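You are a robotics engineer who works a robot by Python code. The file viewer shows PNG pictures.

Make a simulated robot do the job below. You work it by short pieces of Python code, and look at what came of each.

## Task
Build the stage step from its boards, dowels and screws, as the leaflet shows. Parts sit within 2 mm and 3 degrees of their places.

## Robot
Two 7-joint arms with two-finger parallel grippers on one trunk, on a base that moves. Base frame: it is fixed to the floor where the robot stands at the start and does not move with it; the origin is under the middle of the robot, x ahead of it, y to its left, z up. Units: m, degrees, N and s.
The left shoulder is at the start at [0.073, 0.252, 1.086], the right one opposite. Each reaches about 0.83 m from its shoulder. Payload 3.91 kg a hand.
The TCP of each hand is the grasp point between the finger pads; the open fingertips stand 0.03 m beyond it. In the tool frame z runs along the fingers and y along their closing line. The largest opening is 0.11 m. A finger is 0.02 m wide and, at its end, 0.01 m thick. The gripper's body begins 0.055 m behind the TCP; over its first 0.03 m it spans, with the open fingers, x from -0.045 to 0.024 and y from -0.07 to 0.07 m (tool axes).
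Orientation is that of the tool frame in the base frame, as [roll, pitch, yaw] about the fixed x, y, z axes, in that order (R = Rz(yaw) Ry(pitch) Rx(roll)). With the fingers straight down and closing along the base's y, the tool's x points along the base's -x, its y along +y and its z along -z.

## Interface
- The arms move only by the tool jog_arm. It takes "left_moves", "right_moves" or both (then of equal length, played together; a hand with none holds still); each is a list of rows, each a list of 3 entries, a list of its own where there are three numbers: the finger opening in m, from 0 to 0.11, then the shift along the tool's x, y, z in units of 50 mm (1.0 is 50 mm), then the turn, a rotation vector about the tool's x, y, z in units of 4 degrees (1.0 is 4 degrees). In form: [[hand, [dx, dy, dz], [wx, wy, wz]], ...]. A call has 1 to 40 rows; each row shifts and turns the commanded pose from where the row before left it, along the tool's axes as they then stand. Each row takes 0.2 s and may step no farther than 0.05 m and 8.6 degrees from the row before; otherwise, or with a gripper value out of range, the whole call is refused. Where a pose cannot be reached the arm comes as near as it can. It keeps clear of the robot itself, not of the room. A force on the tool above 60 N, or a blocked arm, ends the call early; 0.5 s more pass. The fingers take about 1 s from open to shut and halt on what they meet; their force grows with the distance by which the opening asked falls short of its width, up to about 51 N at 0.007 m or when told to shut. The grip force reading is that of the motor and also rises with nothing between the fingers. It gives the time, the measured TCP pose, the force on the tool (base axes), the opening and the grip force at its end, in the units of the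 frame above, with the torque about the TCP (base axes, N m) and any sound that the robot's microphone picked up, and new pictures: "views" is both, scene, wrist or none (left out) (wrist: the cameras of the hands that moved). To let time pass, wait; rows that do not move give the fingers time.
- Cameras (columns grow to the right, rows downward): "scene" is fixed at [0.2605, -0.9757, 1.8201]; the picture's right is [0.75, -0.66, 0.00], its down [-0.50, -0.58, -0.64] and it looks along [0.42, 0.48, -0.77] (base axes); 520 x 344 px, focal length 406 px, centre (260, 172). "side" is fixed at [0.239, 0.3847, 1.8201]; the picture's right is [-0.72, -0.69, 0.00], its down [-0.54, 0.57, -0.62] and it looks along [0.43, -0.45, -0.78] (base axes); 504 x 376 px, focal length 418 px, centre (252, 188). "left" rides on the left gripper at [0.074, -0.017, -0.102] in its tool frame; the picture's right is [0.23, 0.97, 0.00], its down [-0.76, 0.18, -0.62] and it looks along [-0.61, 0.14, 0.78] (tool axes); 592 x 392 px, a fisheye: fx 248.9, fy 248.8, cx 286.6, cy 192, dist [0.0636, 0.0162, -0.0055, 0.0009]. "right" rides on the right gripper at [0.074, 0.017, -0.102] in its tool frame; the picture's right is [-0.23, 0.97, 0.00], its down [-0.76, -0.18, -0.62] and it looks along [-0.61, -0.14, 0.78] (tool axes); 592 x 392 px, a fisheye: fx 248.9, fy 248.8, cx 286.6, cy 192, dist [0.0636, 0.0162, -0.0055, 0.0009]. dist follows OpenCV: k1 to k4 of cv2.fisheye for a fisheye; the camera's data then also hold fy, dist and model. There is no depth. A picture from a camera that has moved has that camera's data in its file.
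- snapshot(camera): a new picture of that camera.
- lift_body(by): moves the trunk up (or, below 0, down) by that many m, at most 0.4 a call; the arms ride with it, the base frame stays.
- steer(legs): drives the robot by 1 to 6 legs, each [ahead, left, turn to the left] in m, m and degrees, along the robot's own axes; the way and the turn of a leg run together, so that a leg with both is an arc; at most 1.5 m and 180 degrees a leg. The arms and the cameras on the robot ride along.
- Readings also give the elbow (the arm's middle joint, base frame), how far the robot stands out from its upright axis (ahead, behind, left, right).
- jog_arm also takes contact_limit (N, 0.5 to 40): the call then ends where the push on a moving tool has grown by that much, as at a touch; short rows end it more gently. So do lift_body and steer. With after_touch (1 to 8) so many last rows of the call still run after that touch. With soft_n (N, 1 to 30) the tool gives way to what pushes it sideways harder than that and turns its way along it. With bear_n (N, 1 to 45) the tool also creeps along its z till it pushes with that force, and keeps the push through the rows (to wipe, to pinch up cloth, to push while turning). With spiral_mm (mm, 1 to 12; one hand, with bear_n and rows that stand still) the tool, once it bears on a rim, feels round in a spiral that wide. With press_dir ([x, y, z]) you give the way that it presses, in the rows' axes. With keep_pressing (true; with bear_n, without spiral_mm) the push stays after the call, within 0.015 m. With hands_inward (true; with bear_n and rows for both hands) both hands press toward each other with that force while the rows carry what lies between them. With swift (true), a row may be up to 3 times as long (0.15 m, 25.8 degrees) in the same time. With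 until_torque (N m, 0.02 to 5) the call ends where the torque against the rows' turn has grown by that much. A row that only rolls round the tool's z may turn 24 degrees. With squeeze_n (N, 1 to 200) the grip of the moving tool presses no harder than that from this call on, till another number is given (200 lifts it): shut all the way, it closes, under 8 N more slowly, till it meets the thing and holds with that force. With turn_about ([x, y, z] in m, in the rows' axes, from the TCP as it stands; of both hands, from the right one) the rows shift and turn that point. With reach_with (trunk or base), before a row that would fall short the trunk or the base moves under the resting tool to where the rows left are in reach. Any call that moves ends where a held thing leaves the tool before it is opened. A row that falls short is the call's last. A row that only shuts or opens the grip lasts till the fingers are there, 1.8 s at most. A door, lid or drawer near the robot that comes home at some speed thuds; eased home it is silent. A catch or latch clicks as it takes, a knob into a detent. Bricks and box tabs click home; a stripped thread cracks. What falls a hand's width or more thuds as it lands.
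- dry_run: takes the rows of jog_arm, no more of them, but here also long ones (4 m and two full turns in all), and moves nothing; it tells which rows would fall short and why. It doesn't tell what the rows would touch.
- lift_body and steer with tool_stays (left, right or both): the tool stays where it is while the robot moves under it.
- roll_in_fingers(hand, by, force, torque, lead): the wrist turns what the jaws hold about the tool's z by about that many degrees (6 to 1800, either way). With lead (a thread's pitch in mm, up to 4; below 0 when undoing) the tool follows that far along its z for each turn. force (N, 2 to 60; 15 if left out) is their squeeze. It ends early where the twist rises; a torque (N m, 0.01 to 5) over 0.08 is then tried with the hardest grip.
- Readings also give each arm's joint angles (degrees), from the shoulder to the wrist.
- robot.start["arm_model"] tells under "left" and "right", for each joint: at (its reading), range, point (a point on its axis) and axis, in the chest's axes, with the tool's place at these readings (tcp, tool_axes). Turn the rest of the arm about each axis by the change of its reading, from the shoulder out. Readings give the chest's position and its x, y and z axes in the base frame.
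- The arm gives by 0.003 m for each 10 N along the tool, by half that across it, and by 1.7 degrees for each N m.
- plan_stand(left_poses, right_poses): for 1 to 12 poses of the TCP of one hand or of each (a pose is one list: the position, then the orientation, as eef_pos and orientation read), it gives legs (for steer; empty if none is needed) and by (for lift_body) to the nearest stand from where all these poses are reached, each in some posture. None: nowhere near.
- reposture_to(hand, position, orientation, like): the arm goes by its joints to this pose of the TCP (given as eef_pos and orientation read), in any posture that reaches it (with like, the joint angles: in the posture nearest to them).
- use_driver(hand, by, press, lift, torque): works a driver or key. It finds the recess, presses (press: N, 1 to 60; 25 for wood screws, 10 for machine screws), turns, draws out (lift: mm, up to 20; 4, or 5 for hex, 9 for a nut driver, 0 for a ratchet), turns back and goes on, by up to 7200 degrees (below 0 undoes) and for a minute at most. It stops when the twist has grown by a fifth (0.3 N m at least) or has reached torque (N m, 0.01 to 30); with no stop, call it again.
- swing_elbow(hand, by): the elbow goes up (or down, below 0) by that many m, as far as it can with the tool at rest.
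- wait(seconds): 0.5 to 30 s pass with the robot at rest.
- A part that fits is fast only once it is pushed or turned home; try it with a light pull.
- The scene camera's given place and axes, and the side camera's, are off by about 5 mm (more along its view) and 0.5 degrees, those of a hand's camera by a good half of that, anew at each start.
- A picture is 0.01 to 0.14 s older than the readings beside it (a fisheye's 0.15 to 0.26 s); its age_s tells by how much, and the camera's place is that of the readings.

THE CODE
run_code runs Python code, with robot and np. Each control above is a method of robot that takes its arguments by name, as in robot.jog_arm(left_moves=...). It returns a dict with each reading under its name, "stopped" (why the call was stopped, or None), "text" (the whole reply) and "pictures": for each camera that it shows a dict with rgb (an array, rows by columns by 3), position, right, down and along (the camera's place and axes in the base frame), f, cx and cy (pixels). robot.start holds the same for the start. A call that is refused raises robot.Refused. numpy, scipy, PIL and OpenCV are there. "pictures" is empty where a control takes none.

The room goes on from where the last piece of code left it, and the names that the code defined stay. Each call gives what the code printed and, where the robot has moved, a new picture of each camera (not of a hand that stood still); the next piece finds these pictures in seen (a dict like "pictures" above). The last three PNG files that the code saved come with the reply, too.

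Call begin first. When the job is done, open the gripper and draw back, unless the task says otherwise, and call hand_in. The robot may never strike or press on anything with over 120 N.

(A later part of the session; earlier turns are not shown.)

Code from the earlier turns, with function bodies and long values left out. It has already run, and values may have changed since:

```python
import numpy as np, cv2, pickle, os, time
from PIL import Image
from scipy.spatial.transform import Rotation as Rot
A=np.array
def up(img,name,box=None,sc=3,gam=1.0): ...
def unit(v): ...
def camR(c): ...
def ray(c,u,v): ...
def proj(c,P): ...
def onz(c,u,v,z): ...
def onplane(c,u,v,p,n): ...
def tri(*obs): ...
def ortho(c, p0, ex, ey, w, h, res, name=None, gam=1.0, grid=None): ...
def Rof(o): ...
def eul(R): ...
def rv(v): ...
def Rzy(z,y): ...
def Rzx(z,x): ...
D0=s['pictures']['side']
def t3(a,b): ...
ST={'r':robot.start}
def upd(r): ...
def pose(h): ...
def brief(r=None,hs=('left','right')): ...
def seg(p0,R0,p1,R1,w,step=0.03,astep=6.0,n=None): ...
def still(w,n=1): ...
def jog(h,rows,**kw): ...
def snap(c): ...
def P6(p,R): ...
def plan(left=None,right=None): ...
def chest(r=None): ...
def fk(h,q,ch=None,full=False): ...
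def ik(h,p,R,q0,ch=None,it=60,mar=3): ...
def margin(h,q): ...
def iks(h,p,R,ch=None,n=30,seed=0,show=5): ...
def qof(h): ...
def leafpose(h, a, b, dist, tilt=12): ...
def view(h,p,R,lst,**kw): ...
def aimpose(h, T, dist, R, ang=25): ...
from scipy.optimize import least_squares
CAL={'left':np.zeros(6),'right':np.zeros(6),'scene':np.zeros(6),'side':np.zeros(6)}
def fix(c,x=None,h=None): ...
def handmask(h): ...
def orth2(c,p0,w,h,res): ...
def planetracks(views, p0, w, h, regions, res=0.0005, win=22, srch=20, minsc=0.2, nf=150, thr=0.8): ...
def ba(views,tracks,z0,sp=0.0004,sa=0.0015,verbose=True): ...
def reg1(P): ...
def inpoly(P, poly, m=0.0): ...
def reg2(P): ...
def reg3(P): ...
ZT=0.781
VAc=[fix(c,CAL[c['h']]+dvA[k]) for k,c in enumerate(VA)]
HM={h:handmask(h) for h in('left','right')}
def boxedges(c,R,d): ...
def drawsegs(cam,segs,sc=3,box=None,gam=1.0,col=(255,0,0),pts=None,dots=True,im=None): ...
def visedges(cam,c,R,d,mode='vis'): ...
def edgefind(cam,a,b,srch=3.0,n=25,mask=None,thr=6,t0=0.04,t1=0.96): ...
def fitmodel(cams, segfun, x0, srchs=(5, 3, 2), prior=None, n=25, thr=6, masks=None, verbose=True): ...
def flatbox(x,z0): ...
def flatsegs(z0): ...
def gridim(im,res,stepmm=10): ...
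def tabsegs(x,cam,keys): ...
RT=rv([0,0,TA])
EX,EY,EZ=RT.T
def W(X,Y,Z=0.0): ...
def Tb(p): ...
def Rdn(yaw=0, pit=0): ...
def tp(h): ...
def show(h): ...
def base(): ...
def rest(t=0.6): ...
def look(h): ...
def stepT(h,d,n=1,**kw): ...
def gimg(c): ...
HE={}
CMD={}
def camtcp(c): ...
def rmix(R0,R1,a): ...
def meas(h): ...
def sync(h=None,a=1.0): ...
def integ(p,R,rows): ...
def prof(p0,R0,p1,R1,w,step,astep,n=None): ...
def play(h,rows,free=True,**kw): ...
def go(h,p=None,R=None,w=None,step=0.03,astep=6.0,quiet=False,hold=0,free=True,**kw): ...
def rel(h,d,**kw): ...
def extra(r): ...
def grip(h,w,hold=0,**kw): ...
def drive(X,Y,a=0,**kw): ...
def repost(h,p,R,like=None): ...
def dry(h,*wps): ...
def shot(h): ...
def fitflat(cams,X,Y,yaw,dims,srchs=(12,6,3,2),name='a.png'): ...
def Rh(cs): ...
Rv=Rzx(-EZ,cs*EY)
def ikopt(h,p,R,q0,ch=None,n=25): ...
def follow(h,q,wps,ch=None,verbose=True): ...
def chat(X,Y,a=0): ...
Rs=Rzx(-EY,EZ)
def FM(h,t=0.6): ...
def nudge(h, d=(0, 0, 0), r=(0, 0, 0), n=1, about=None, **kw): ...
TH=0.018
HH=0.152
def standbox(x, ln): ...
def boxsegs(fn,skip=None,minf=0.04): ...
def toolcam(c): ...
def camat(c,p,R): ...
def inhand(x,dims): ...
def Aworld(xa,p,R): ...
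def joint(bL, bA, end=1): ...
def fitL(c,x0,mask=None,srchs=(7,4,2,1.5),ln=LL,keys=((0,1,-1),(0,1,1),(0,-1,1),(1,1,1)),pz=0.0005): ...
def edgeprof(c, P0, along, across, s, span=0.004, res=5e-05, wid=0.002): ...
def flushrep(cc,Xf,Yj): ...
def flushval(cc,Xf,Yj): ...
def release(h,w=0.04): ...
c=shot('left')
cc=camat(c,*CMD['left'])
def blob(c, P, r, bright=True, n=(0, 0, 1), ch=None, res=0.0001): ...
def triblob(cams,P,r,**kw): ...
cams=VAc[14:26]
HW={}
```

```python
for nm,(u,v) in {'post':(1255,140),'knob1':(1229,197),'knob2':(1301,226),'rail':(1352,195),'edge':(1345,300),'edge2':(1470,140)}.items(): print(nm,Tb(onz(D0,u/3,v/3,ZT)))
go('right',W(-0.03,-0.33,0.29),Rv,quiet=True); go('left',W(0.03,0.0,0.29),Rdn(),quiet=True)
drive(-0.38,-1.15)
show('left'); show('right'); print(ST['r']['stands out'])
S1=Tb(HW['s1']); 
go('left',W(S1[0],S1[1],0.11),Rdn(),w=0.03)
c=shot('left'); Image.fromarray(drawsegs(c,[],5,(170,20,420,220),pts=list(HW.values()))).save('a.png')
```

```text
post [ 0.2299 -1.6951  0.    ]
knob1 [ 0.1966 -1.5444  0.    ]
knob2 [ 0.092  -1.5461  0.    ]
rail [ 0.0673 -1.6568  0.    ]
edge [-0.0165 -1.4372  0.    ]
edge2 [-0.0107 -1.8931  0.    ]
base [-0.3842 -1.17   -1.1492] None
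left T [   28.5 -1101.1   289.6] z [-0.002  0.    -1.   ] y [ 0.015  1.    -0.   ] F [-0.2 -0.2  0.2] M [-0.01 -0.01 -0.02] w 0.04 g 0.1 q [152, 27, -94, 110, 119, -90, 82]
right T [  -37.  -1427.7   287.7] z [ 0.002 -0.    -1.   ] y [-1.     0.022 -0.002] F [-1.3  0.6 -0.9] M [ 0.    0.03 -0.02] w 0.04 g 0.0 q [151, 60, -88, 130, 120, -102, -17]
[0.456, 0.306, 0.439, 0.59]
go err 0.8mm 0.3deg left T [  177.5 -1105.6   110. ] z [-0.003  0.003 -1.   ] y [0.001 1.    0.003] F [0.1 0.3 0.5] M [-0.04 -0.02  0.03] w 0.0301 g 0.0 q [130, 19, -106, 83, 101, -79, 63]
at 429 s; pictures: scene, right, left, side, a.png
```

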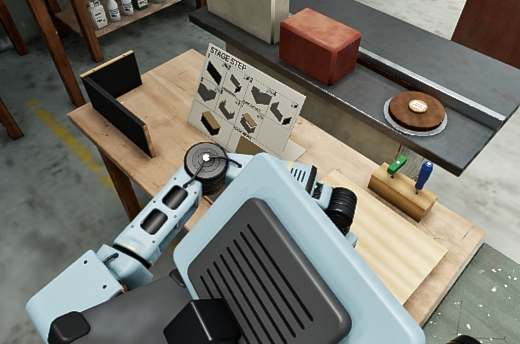

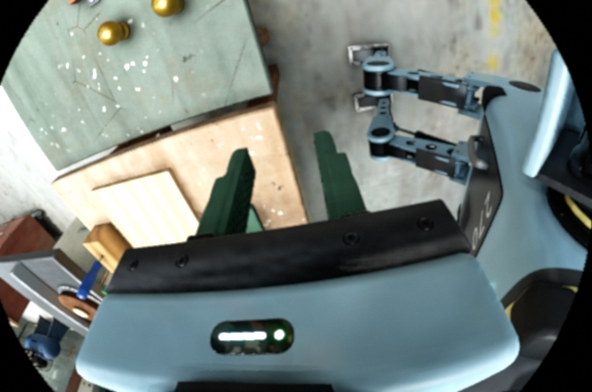

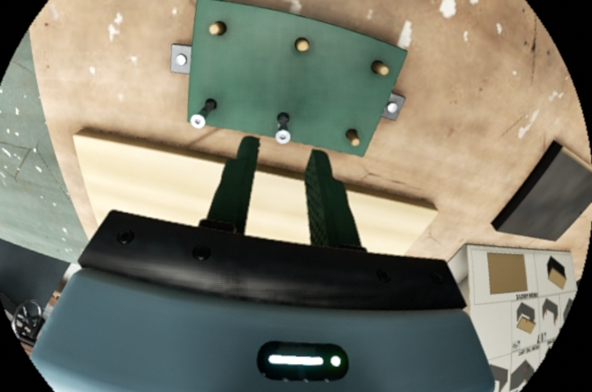

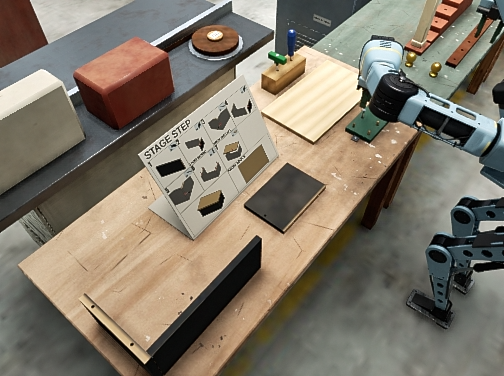

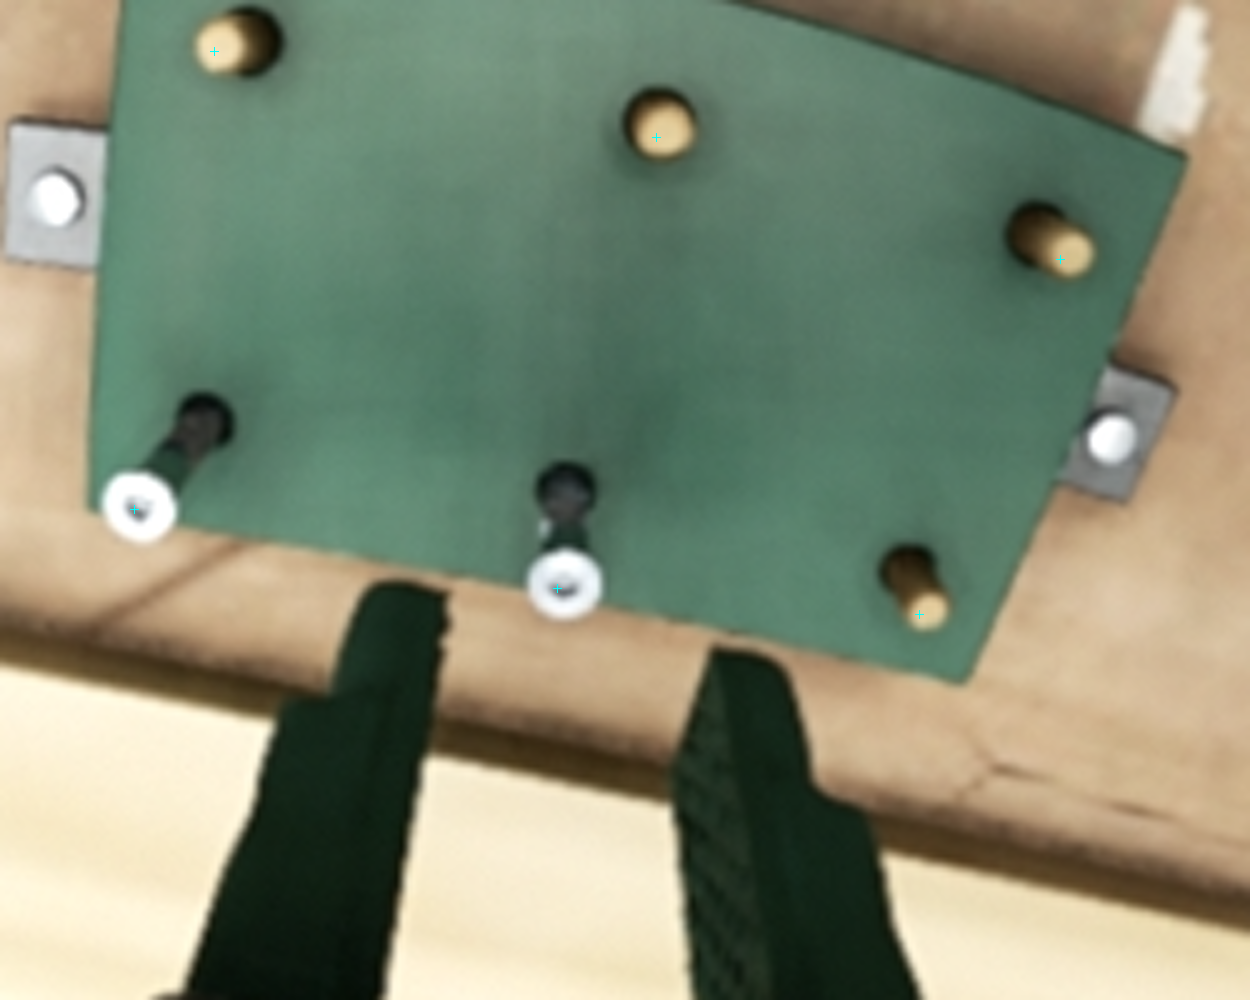

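```python
def locate(c,items,sp=0.001,sa=0.0015):
    # refine the tool pose from known discs: items [(P,r,kw)]
    p0,R0=camtcp(c); cc=camat(c,p0,R0); ob=[]
    for P,r,kw in items:
        uv=proj(cc,P)
        if not(6<uv[0]<586 and 6<uv[1]<385): continue
        Q,s_=blob(cc,P,r,**kw); ob.append((P,proj(cc,Q)))
    def f(x):
        c2=camat(c,p0+x[:3],Rot.from_rotvec(x[3:]).as_matrix()@R0)
        return np.r_[np.concatenate([(proj(c2,P)-uv)/0.25 for P,uv in ob]),x[:3]/sp,x[3:]/sa]
    so=least_squares(f,np.zeros(6),loss='soft_l1',x_scale=0.001); x=so.x
    print('locate n',len(ob),'res px',np.round(np.abs(so.fun[:-6]).mean()*0.25,2),'shift',RT.T@x[:3]*1000,np.degrees(RT.T@x[3:]))
    return p0+x[:3],Rot.from_rotvec(x[3:]).as_matrix()@R0
def items(keys): return [(HW[k],0.005 if k[0]=='s' else 0.0035,{'ch':0}) for k in keys]
p,R=locate(c,items(HW)); print(Tb(p)*1000,Tb(CMD['left'][0])*1000); CMD['left']=(p,R)
go('left',W(S1[0],S1[1],0.0675),Rdn(),step=0.005,free=False,contact_limit=5)
c=shot('left'); p,R=locate(c,items(HW)); print(Tb(p)*1000,'screw in tool',R.T@(HW['s1']-p)*1000)
tcam=toolcam(c); w=0.015
fs=[(A([0.01,s_*w,0.03]),A([0.01,s_*w,-0.03])) for s_ in(-1,1)]+[(A([0.01,s_*w,0.03]),A([-0.01,s_*w,0.03])) for s_ in(-1,1)]+[(A([0,0,0.012]),A([0,0,0.062]))]
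Image.fromarray(drawsegs(tcam,fs,8,(210,90,370,230),gam=0.6)).save('a.png')
```

```text
locate n 6 res px 0.14 shift [ 1.0446 -0.8842 -0.4064] [-0.0072  0.0048 -0.0616]
[  178.7364 -1106.0337   109.9026] [  177.7453 -1106.1274   109.981 ]
go err 2.0mm 0.2deg left T [  176.3 -1105.9    66.2] z [-0.002  0.003 -1.   ] y [0.001 1.    0.003] F [-0.2  0.7 -0.3] M [-0.02 -0.01  0.  ] w 0.0301 g 0.1 q [126, 18, -107, 83, 97, -76, 64]
locate n 6 res px 1.48 shift [ 0.5902 -0.7256 -0.3229] [ 0.047   0.0314 -0.0505]
[  176.9454 -1107.6288    66.9713] screw in tool [-0.8259  1.1997 11.22  ]
at 432 s; pictures: scene, left, side, a.png
```

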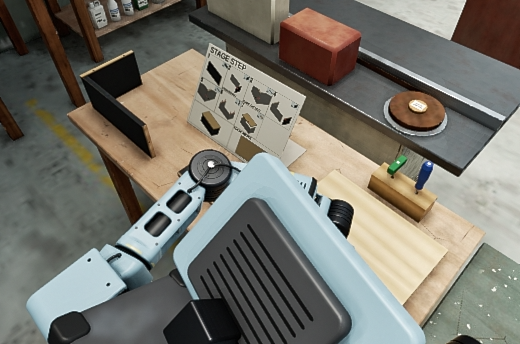

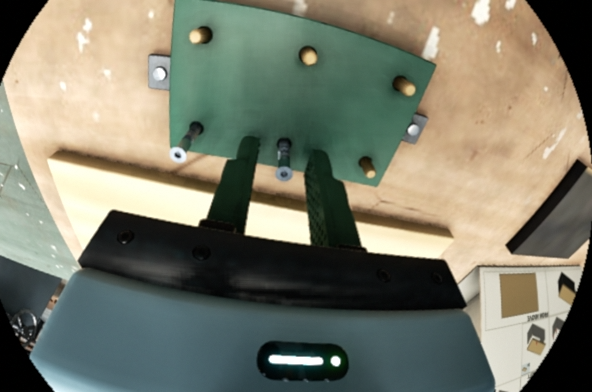

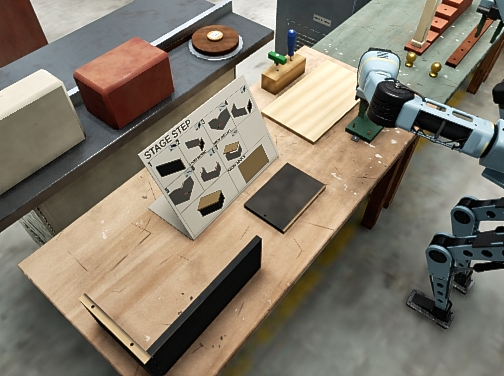

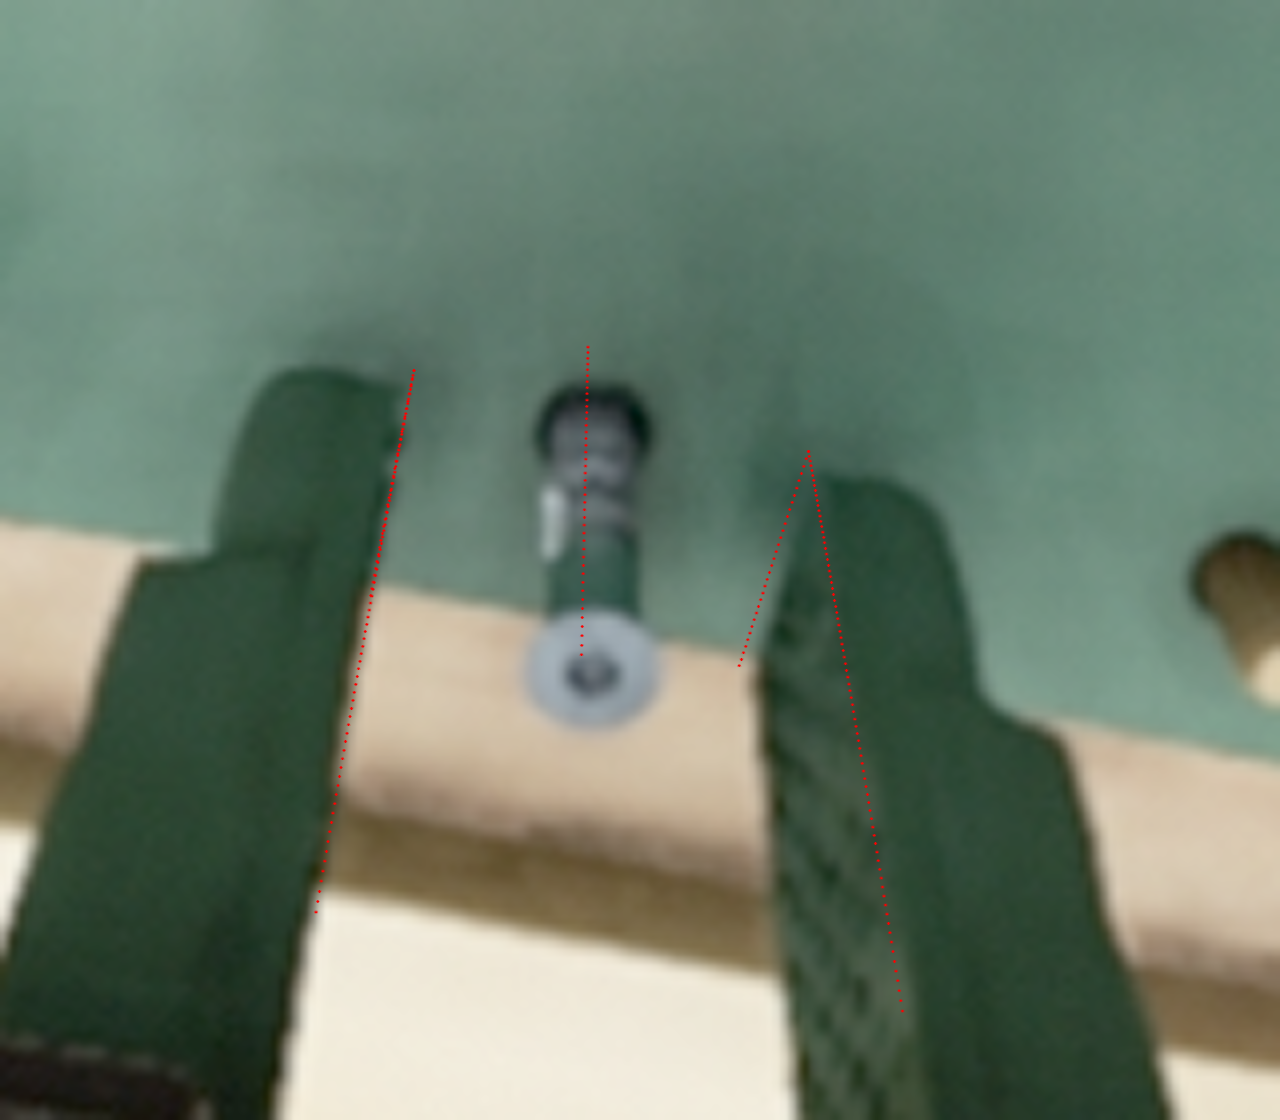

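```python
CAL['left']=CAL['left']+np.r_[HE['left'][1].T@A([0,-0.0004,0]),0,0,0]
nudge('left',(0.7,0.7,0.3))
c=shot('left'); p,R=locate(c,items(['d1','d2','d3','d4'])); print('screw in tool',R.T@(HW['s1']-p)*1000)
grip('left',0.014); grip('left',0.0,hold=2)
c1=shot('left')
rel('left',[0,0,0.03],step=0.003,free=False,contact_limit=8)
rel('left',[0,0,0.05],step=0.01)
c2=shot('left')
ax=[(A([0,0,0.012]),A([0,0,0.062]))]
Image.fromarray(np.hstack([drawsegs(toolcam(c),ax,8,(240,100,330,210),gam=0.6) for c in(c1,c2)])).save('a.png')
```

```text
locate n 4 res px 0.28 shift [ 1.1218 -1.1531  0.5088] [-0.0382  0.0091 -0.036 ]
screw in tool [ 0.0142 -0.1482 11.5512]
left T [  177.5 -1106.     66.8] z [ 0.002 -0.002 -1.   ] y [ 0.001  1.    -0.002] F [ 0.4 -0.5  0.6] M [ 0.04 -0.03  0.03] w 0.0137 g 0.1 q [126, 18, -107, 83, 97, -76, 64]
left T [  177.6 -1106.     66.8] z [ 0.002 -0.002 -1.   ] y [ 0.001  1.    -0.002] F [ 0.6  0.6 -0.7] M [ 0.03 -0.04  0.  ] w 0.0082 g 50.6 q [126, 18, -107, 83, 97, -76, 64]
go err 1.5mm 0.1deg left T [  177.4 -1104.7    98.4] z [ 0.002 -0.002 -1.   ] y [ 0.001  1.    -0.002] F [-0.  -0.2 -0.2] M [0.02 0.01 0.  ] w 0.0082 g 51.0 q [128, 19, -106, 84, 99, -78, 64]
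go err 2.5mm 0.1deg left T [  176.  -1105.1   147.7] z [ 0.002 -0.002 -1.   ] y [ 0.001  1.    -0.002] F [ 1.  -0.5 -0.7] M [-0.02  0.    0.  ] w 0.0082 g 51.6 q [131, 20, -102, 84, 101, -83, 64]
at 439 s; pictures: scene, left, side, a.png
```

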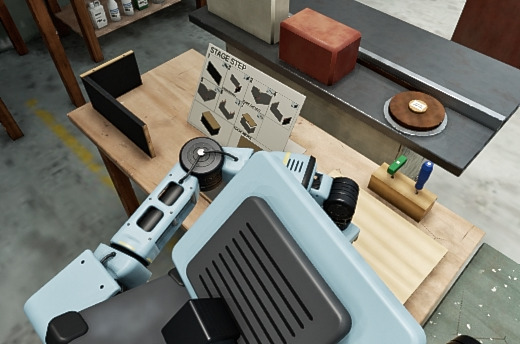

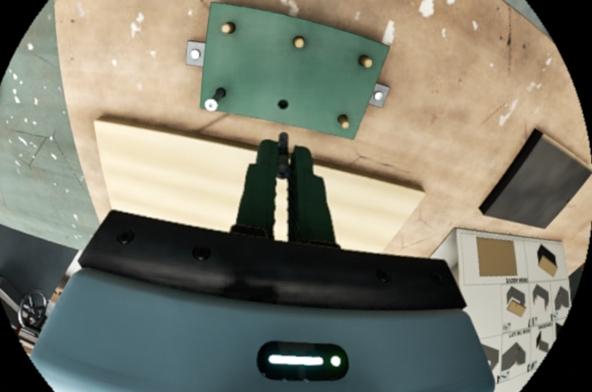

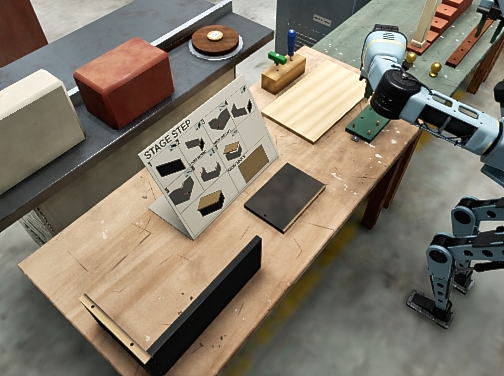

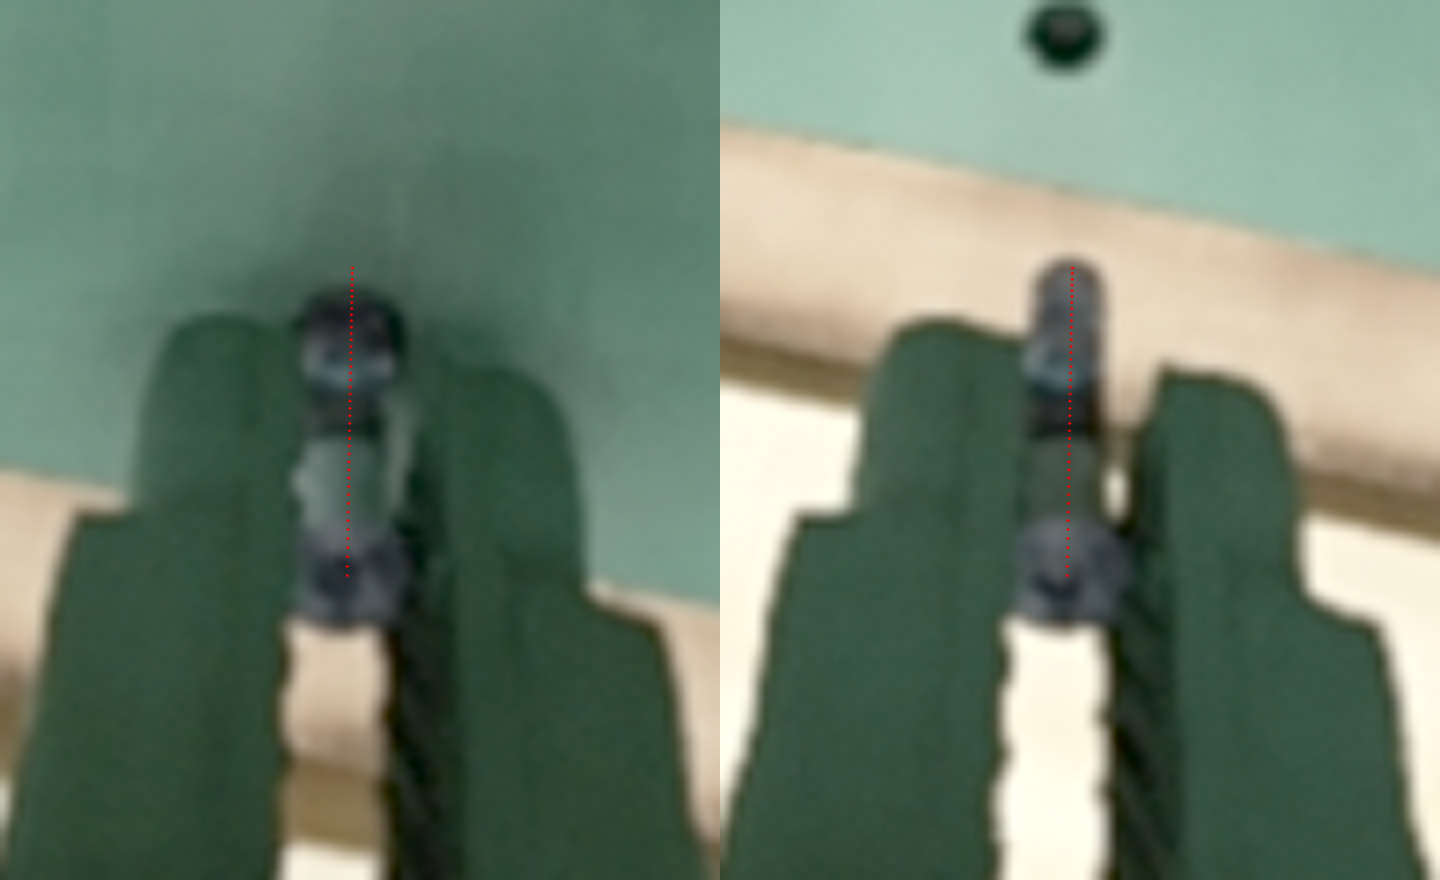

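```python
go('left',W(0.03,-1.02,0.29),Rdn(),quiet=True)
drive(-0.38,-0.62); drive(-0.38,-0.08)
show('left');show('right')
Rs0=Rzx(-EY,-EX)
dry('left',(W(0.08,0.14,0.22),Rdn()),(W(0.09,0.10,0.12),Rs0),(W(0.099,0.08,0.076),Rs),(W(0.099,0.0,0.076),Rs))
```

```text
base [-0.3804 -0.6259 -0.5492] None
base [-0.3791 -0.0709 -0.9492] None
left T [ 31.2  85.9 290.2] z [ 0.002 -0.002 -1.   ] y [-0.006  1.    -0.002] F [-0.3  0.1  0.1] M [ 0.01 -0.01  0.03] w 0.0082 g 51.6 q [150, 41, -92, 116, 118, -95, 77]
right T [ -32.3 -323.6  288.6] z [ 0.002 -0.002 -1.   ] y [-1.     0.015 -0.002] F [ 0.1 -0.   0.8] M [0.01 0.02 0.  ] w 0.04 g 0.1 q [151, 60, -88, 130, 120, -101, -17]
2 8 14 15 every row is in reach
at 453 s; pictures: scene, right, left, side
```

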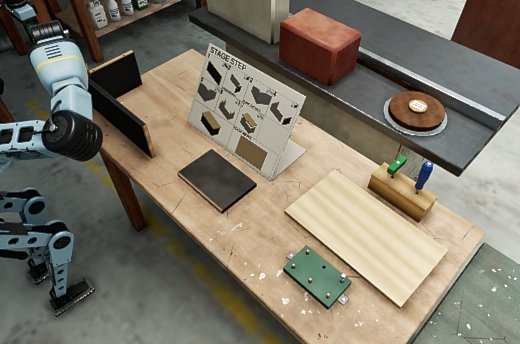

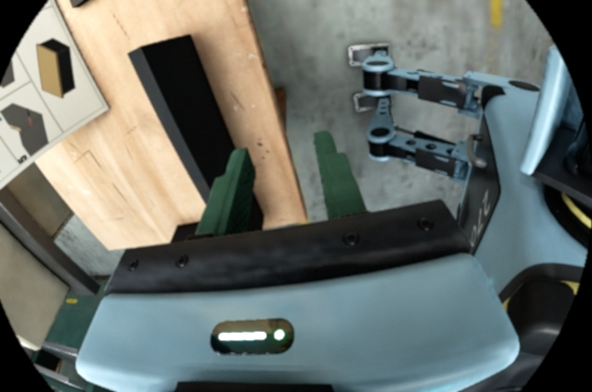

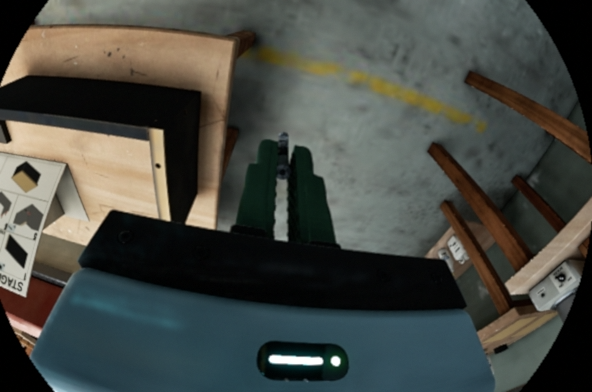

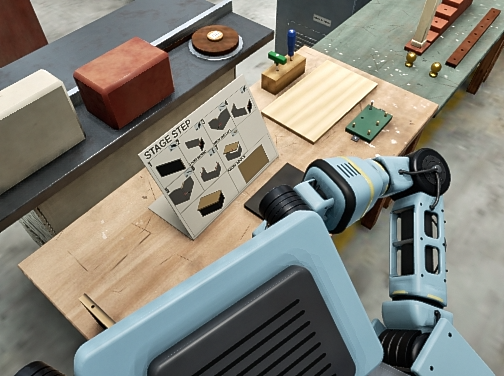

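```python
RvG=RT@rv([0,0,0.35])@RT.T@Rv
go('right',W(0.0995,-0.225,0.22),RvG,quiet=True)
go('right',W(0.0995,-0.225,0.124),RvG,step=0.008,contact_limit=2.5)
def boardInTool(h,ztop,xs=np.linspace(0.022,0.072,8),th=TH):
    c=toolcam(shot(h)); ex,ey=A([1.,0,0]),A([0,1.,0])
    a=edgeprof(c,A([0,th/2,ztop]),ex,ey,xs,0.004); b=edgeprof(c,A([0,-th/2,ztop]),ex,ey,xs,0.004)
    print('edges',a,b); return c,a,b
c,a,b=boardInTool('right',0.124-HH)
w=0.02
fs=[(A([0.01,s_*w,0.03]),A([0.01,s_*w,-0.03])) for s_ in(-1,1)]+[(A([0.01,s_*w,0.03]),A([-0.01,s_*w,0.03])) for s_ in(-1,1)]+[(A([0.0,s_*TH/2,0.124-HH]),A([0.09,s_*TH/2,0.124-HH])) for s_ in(-1,1)]
Image.fromarray(drawsegs(c,fs,5,(160,0,400,240),gam=0.55)).save('a.png')
```

```text
go err 1.5mm 0.2deg right T [  99.9 -223.5  124.2] z [ 0.002  0.002 -1.   ] y [-1.    -0.003 -0.002] F [ 0.2 -0.3 -0.4] M [0.04 0.01 0.  ] w 0.04 g 0.1 q [130, 37, -101, 109, 96, -83, -20]
edges [ 0.07  0.06  0.08  0.07  0.01 -0.    0.04  0.02] [1.39 0.24 0.98 1.11 1.08 1.08 1.06 1.05]
at 460 s; pictures: scene, right, side, a.png
```

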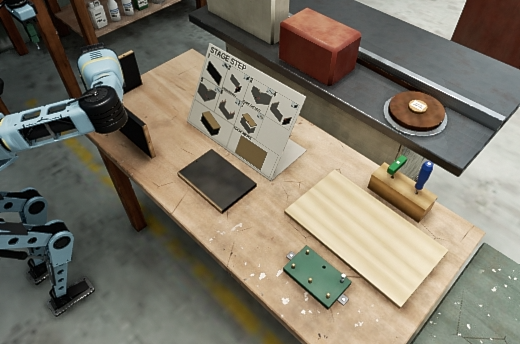

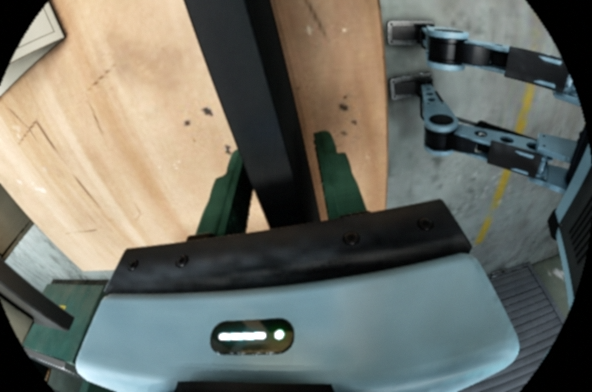

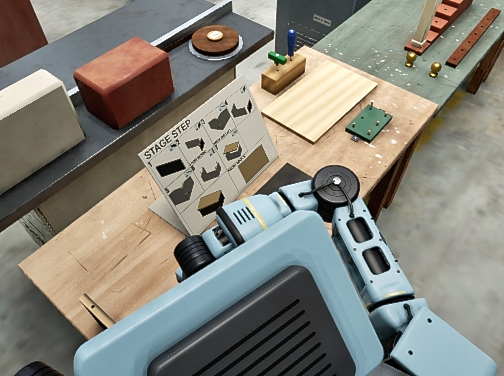

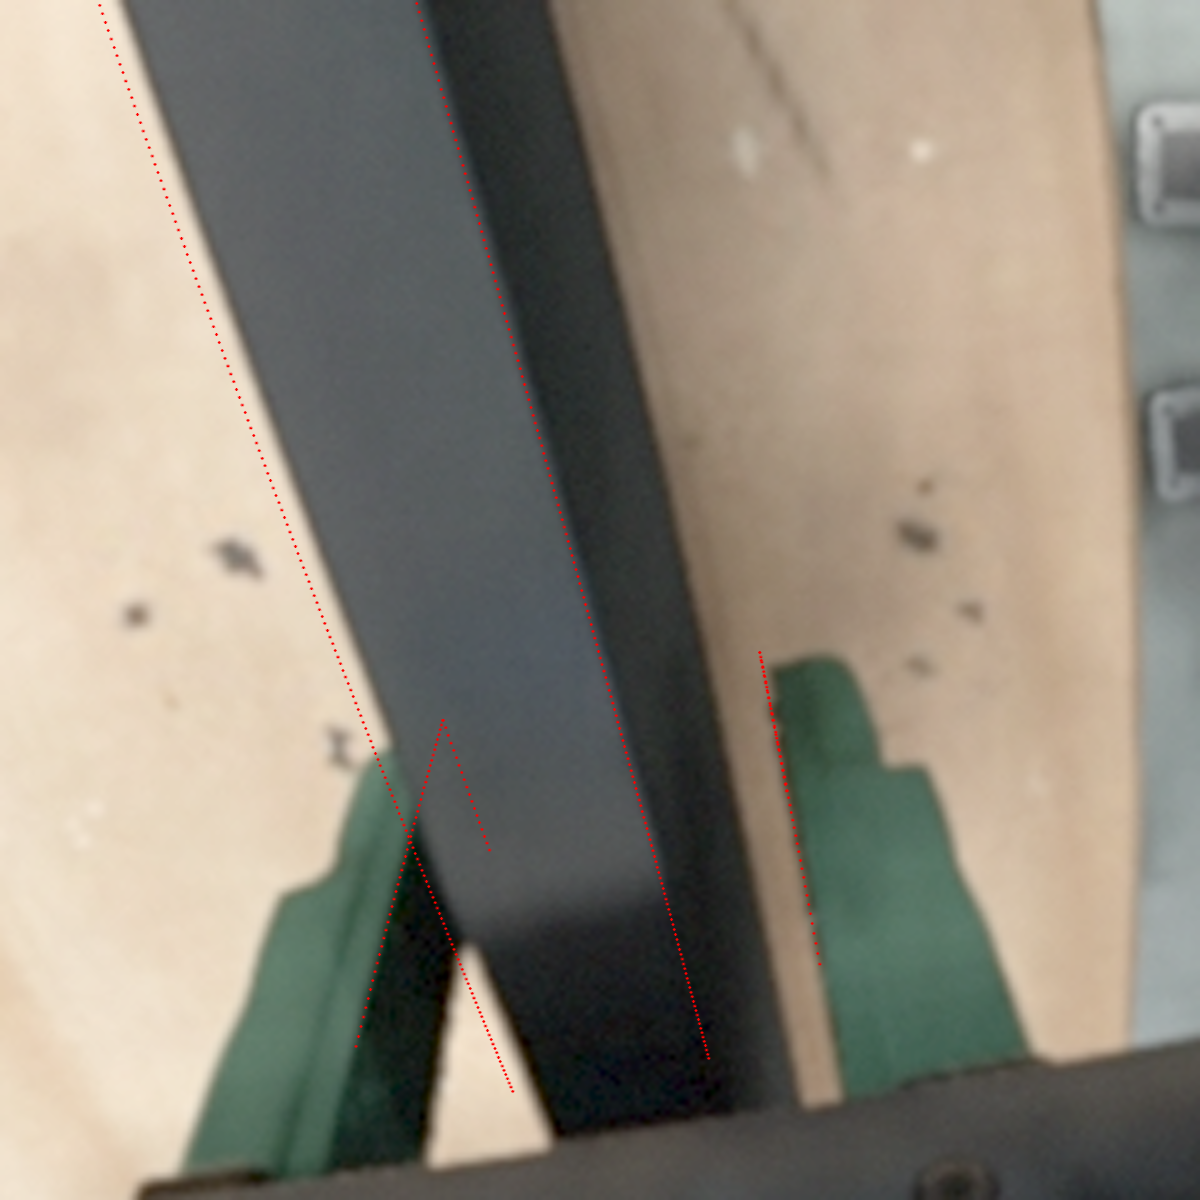

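```python
go('left',W(0.135,0.0,0.26),Rdn(),quiet=True)
go('left',W(0.135,-0.012,0.20),Rdn(),step=0.01,quiet=True)
c=shot('left'); print(flushval(c,0.0895,-0.0585)); c_a=c
grip('right',0.022); jog('right',still(0.018,2)+still(0.014,2)); grip('right',0.0,hold=2)
print(FM('right'))
c=shot('left'); print(flushval(c,0.0895,-0.0585))
Image.fromarray(np.vstack([ortho(k,W(0.1,-0.058,HH),-EY,-EX,0.12,0.05,0.0001,gam=0.6) for k in(c_a,c)])).save('a.png')
```

```text
[-0.47, -0.53]
right T [  99.2 -225.3  122.2] z [ 0.002  0.002 -1.   ] y [-1.    -0.003 -0.002] F [-0.  -0.4 -0.4] M [-0.02  0.    0.01] w 0.0217 g 0.0 q [131, 37, -100, 109, 96, -83, -20]
right T [  99.8 -224.9  124.2] z [ 0.002  0.003 -1.   ] y [-1.    -0.004 -0.002] F [-1.1  0.3 -0.1] M [0.03 0.01 0.  ] w 0.0177 g 51.2 q [131, 37, -100, 109, 96, -83, -20]
(array([-0.3628,  0.5276,  0.4   ]), array([ 0.01  , -0.0007,  0.01  ]))
[-1.34, -1.44]
at 467 s; pictures: scene, right, left, side, a.png
```

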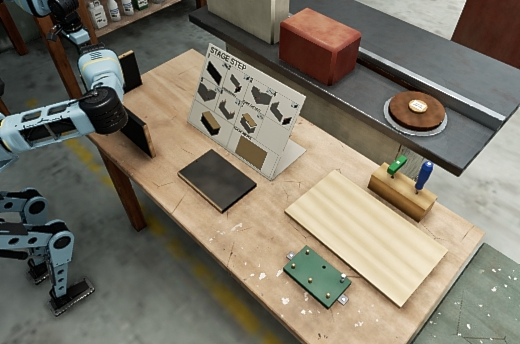

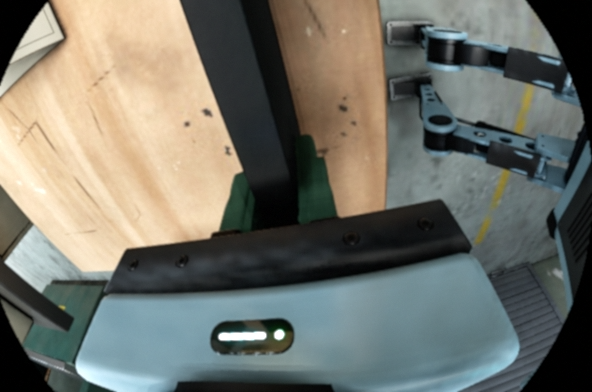

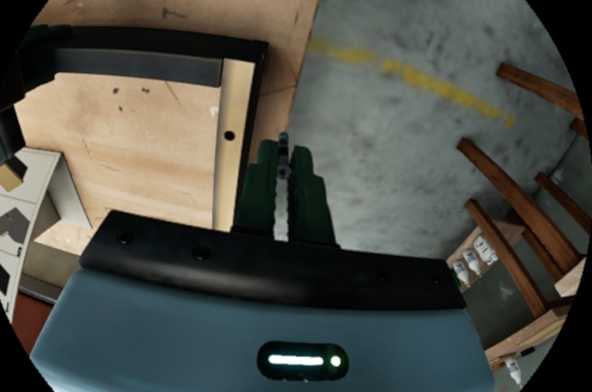

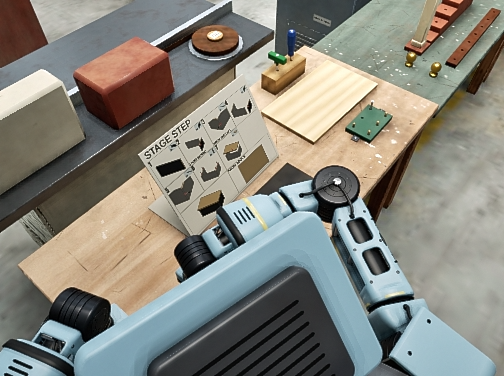

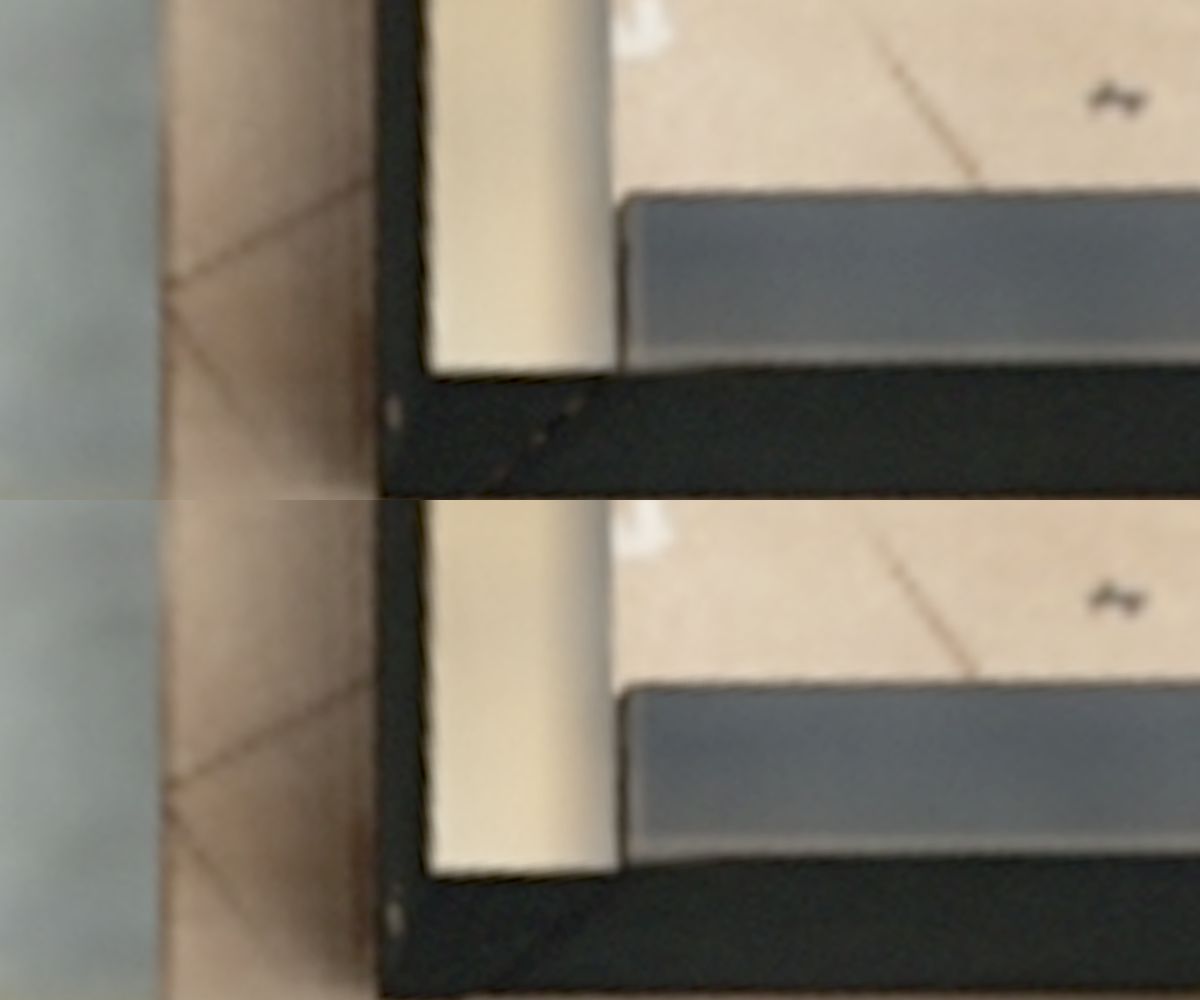

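```python
def alignL(Xf,Yj,sgn=1,tol=0.15,n=10):
    for i in range(n):
        c=shot('left'); fl=flushval(c,Xf,Yj); F,M=FM('right'); print(np.round(Tb(CMD['right'][0])*1000,1),'A behind by',fl,np.round(F,1),np.round(M,2))
        e=np.mean(fl)
        if abs(e)<tol: break
        nudge('right',(float(np.clip(e*0.7,-0.7,0.7)),0,0))
    return c
c=alignL(0.09,-0.0585)
ortho(c,W(0.1,-0.058,HH),-EY,-EX,0.12,0.05,0.0001,'a.png',gam=0.6);
```

```text
[  99.6 -224.9  124. ] A behind by [-1.38, -1.43] [ 0.   0.  -0.4] [0.03 0.03 0.01]
[  98.9 -224.9  124. ] A behind by [-1.42, -1.41] [ 1.1 -1.1 -0.1] [ 0.01 -0.09  0.02]
[  98.2 -224.9  124. ] A behind by [-0.61, -0.52] [ 1.  -1.1  0.1] [-0.02 -0.09  0.04]
[  97.8 -224.9  124. ] A behind by [-0.54, -0.57] [ 1.7 -1.3  0.6] [-0.01 -0.07  0.02]
[  97.4 -224.9  124. ] A behind by [-0.6, -0.58] [ 1.2 -1.1 -0.3] [ 0.01 -0.    0.01]
[  97.  -224.9  124. ] A behind by [-0.08, 0.38] [ 1.1 -0.3  0.1] [ 0.01 -0.14  0.04]
[  97.1 -224.9  124. ] A behind by [-0.09, 0.44] [ 1.4 -0.1  0.5] [ 0.02 -0.13  0.01]
[  97.2 -224.9  124. ] A behind by [-0.15, 0.03] [ 0.9 -0.1 -0.6] [-0.01 -0.08 -0.01]
at 479 s; pictures: scene, side, a.png
```

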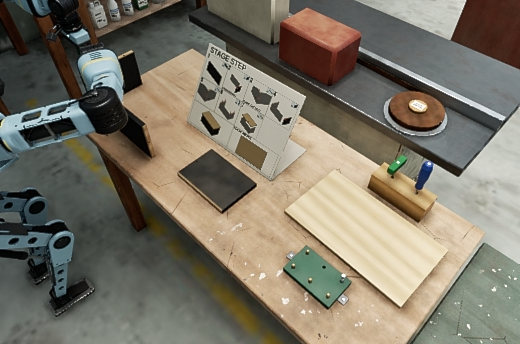

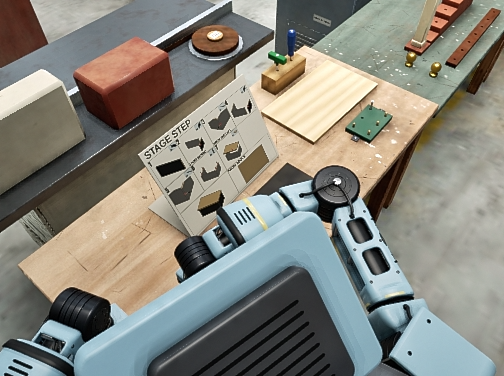

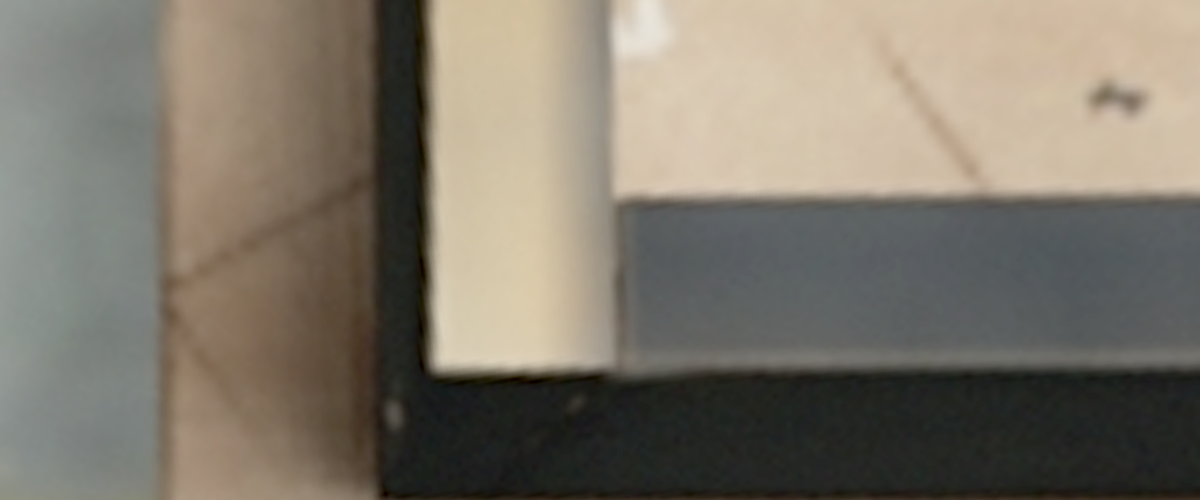

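```python
print(edgeprof(c,W(0.09,-0.0585,HH),EX,EY,A([0.005,0.03,0.06]),0.003),edgeprof(c,W(0.09,-0.0405,HH),EX,EY,A([0.005,0.03,0.06]),0.003),edgeprof(c,W(0.09,-0.0585,HH),EY,EX,A([0.005,0.013]),0.003))
RJ=RT@rv([0,0,0.4])@RT.T
Rs=RJ@Rzx(-EY,EZ)
go('left',W(0.12,0.14,0.22),Rdn(),quiet=True)
go('left',W(0.10,0.11,0.12),Rs0,quiet=True)
go('left',W(0.098,0.08,0.076),Rs)
cs1=shot('left')
go('left',W(0.098,0.04,0.076),Rs,step=0.008)
cs2=shot('left')
H0=W(0.099,-0.0405,0.076)
Image.fromarray(np.hstack([drawsegs(c,[],6,(220,40,350,200),gam=0.6,pts=[H0]) for c in(cs1,cs2)])).save('a.png')
```

```text
[-0.56 -0.89 -0.76] [-0.98 -0.94 -0.7 ] [-1.55 -1.64]
go err 2.0mm 0.2deg left T [96.4 81.2 76.3] z [ 0.008 -1.    -0.003] y [-1.    -0.008 -0.001] F [ 0.7 -0.5 -0.3] M [0.   0.01 0.  ] w 0.0082 g 51.1 q [58, 49, -42, 97, 144, -57, 88]
go err 1.4mm 0.2deg left T [97.  39.2 76.3] z [ 0.004 -1.    -0.001] y [-1.    -0.004 -0.001] F [ 0.3 -0.5  0.4] M [ 0.01 -0.    0.01] w 0.0082 g 51.0 q [59, 45, -44, 99, 141, -52, 90]
at 490 s; pictures: scene, left, side, a.png
```

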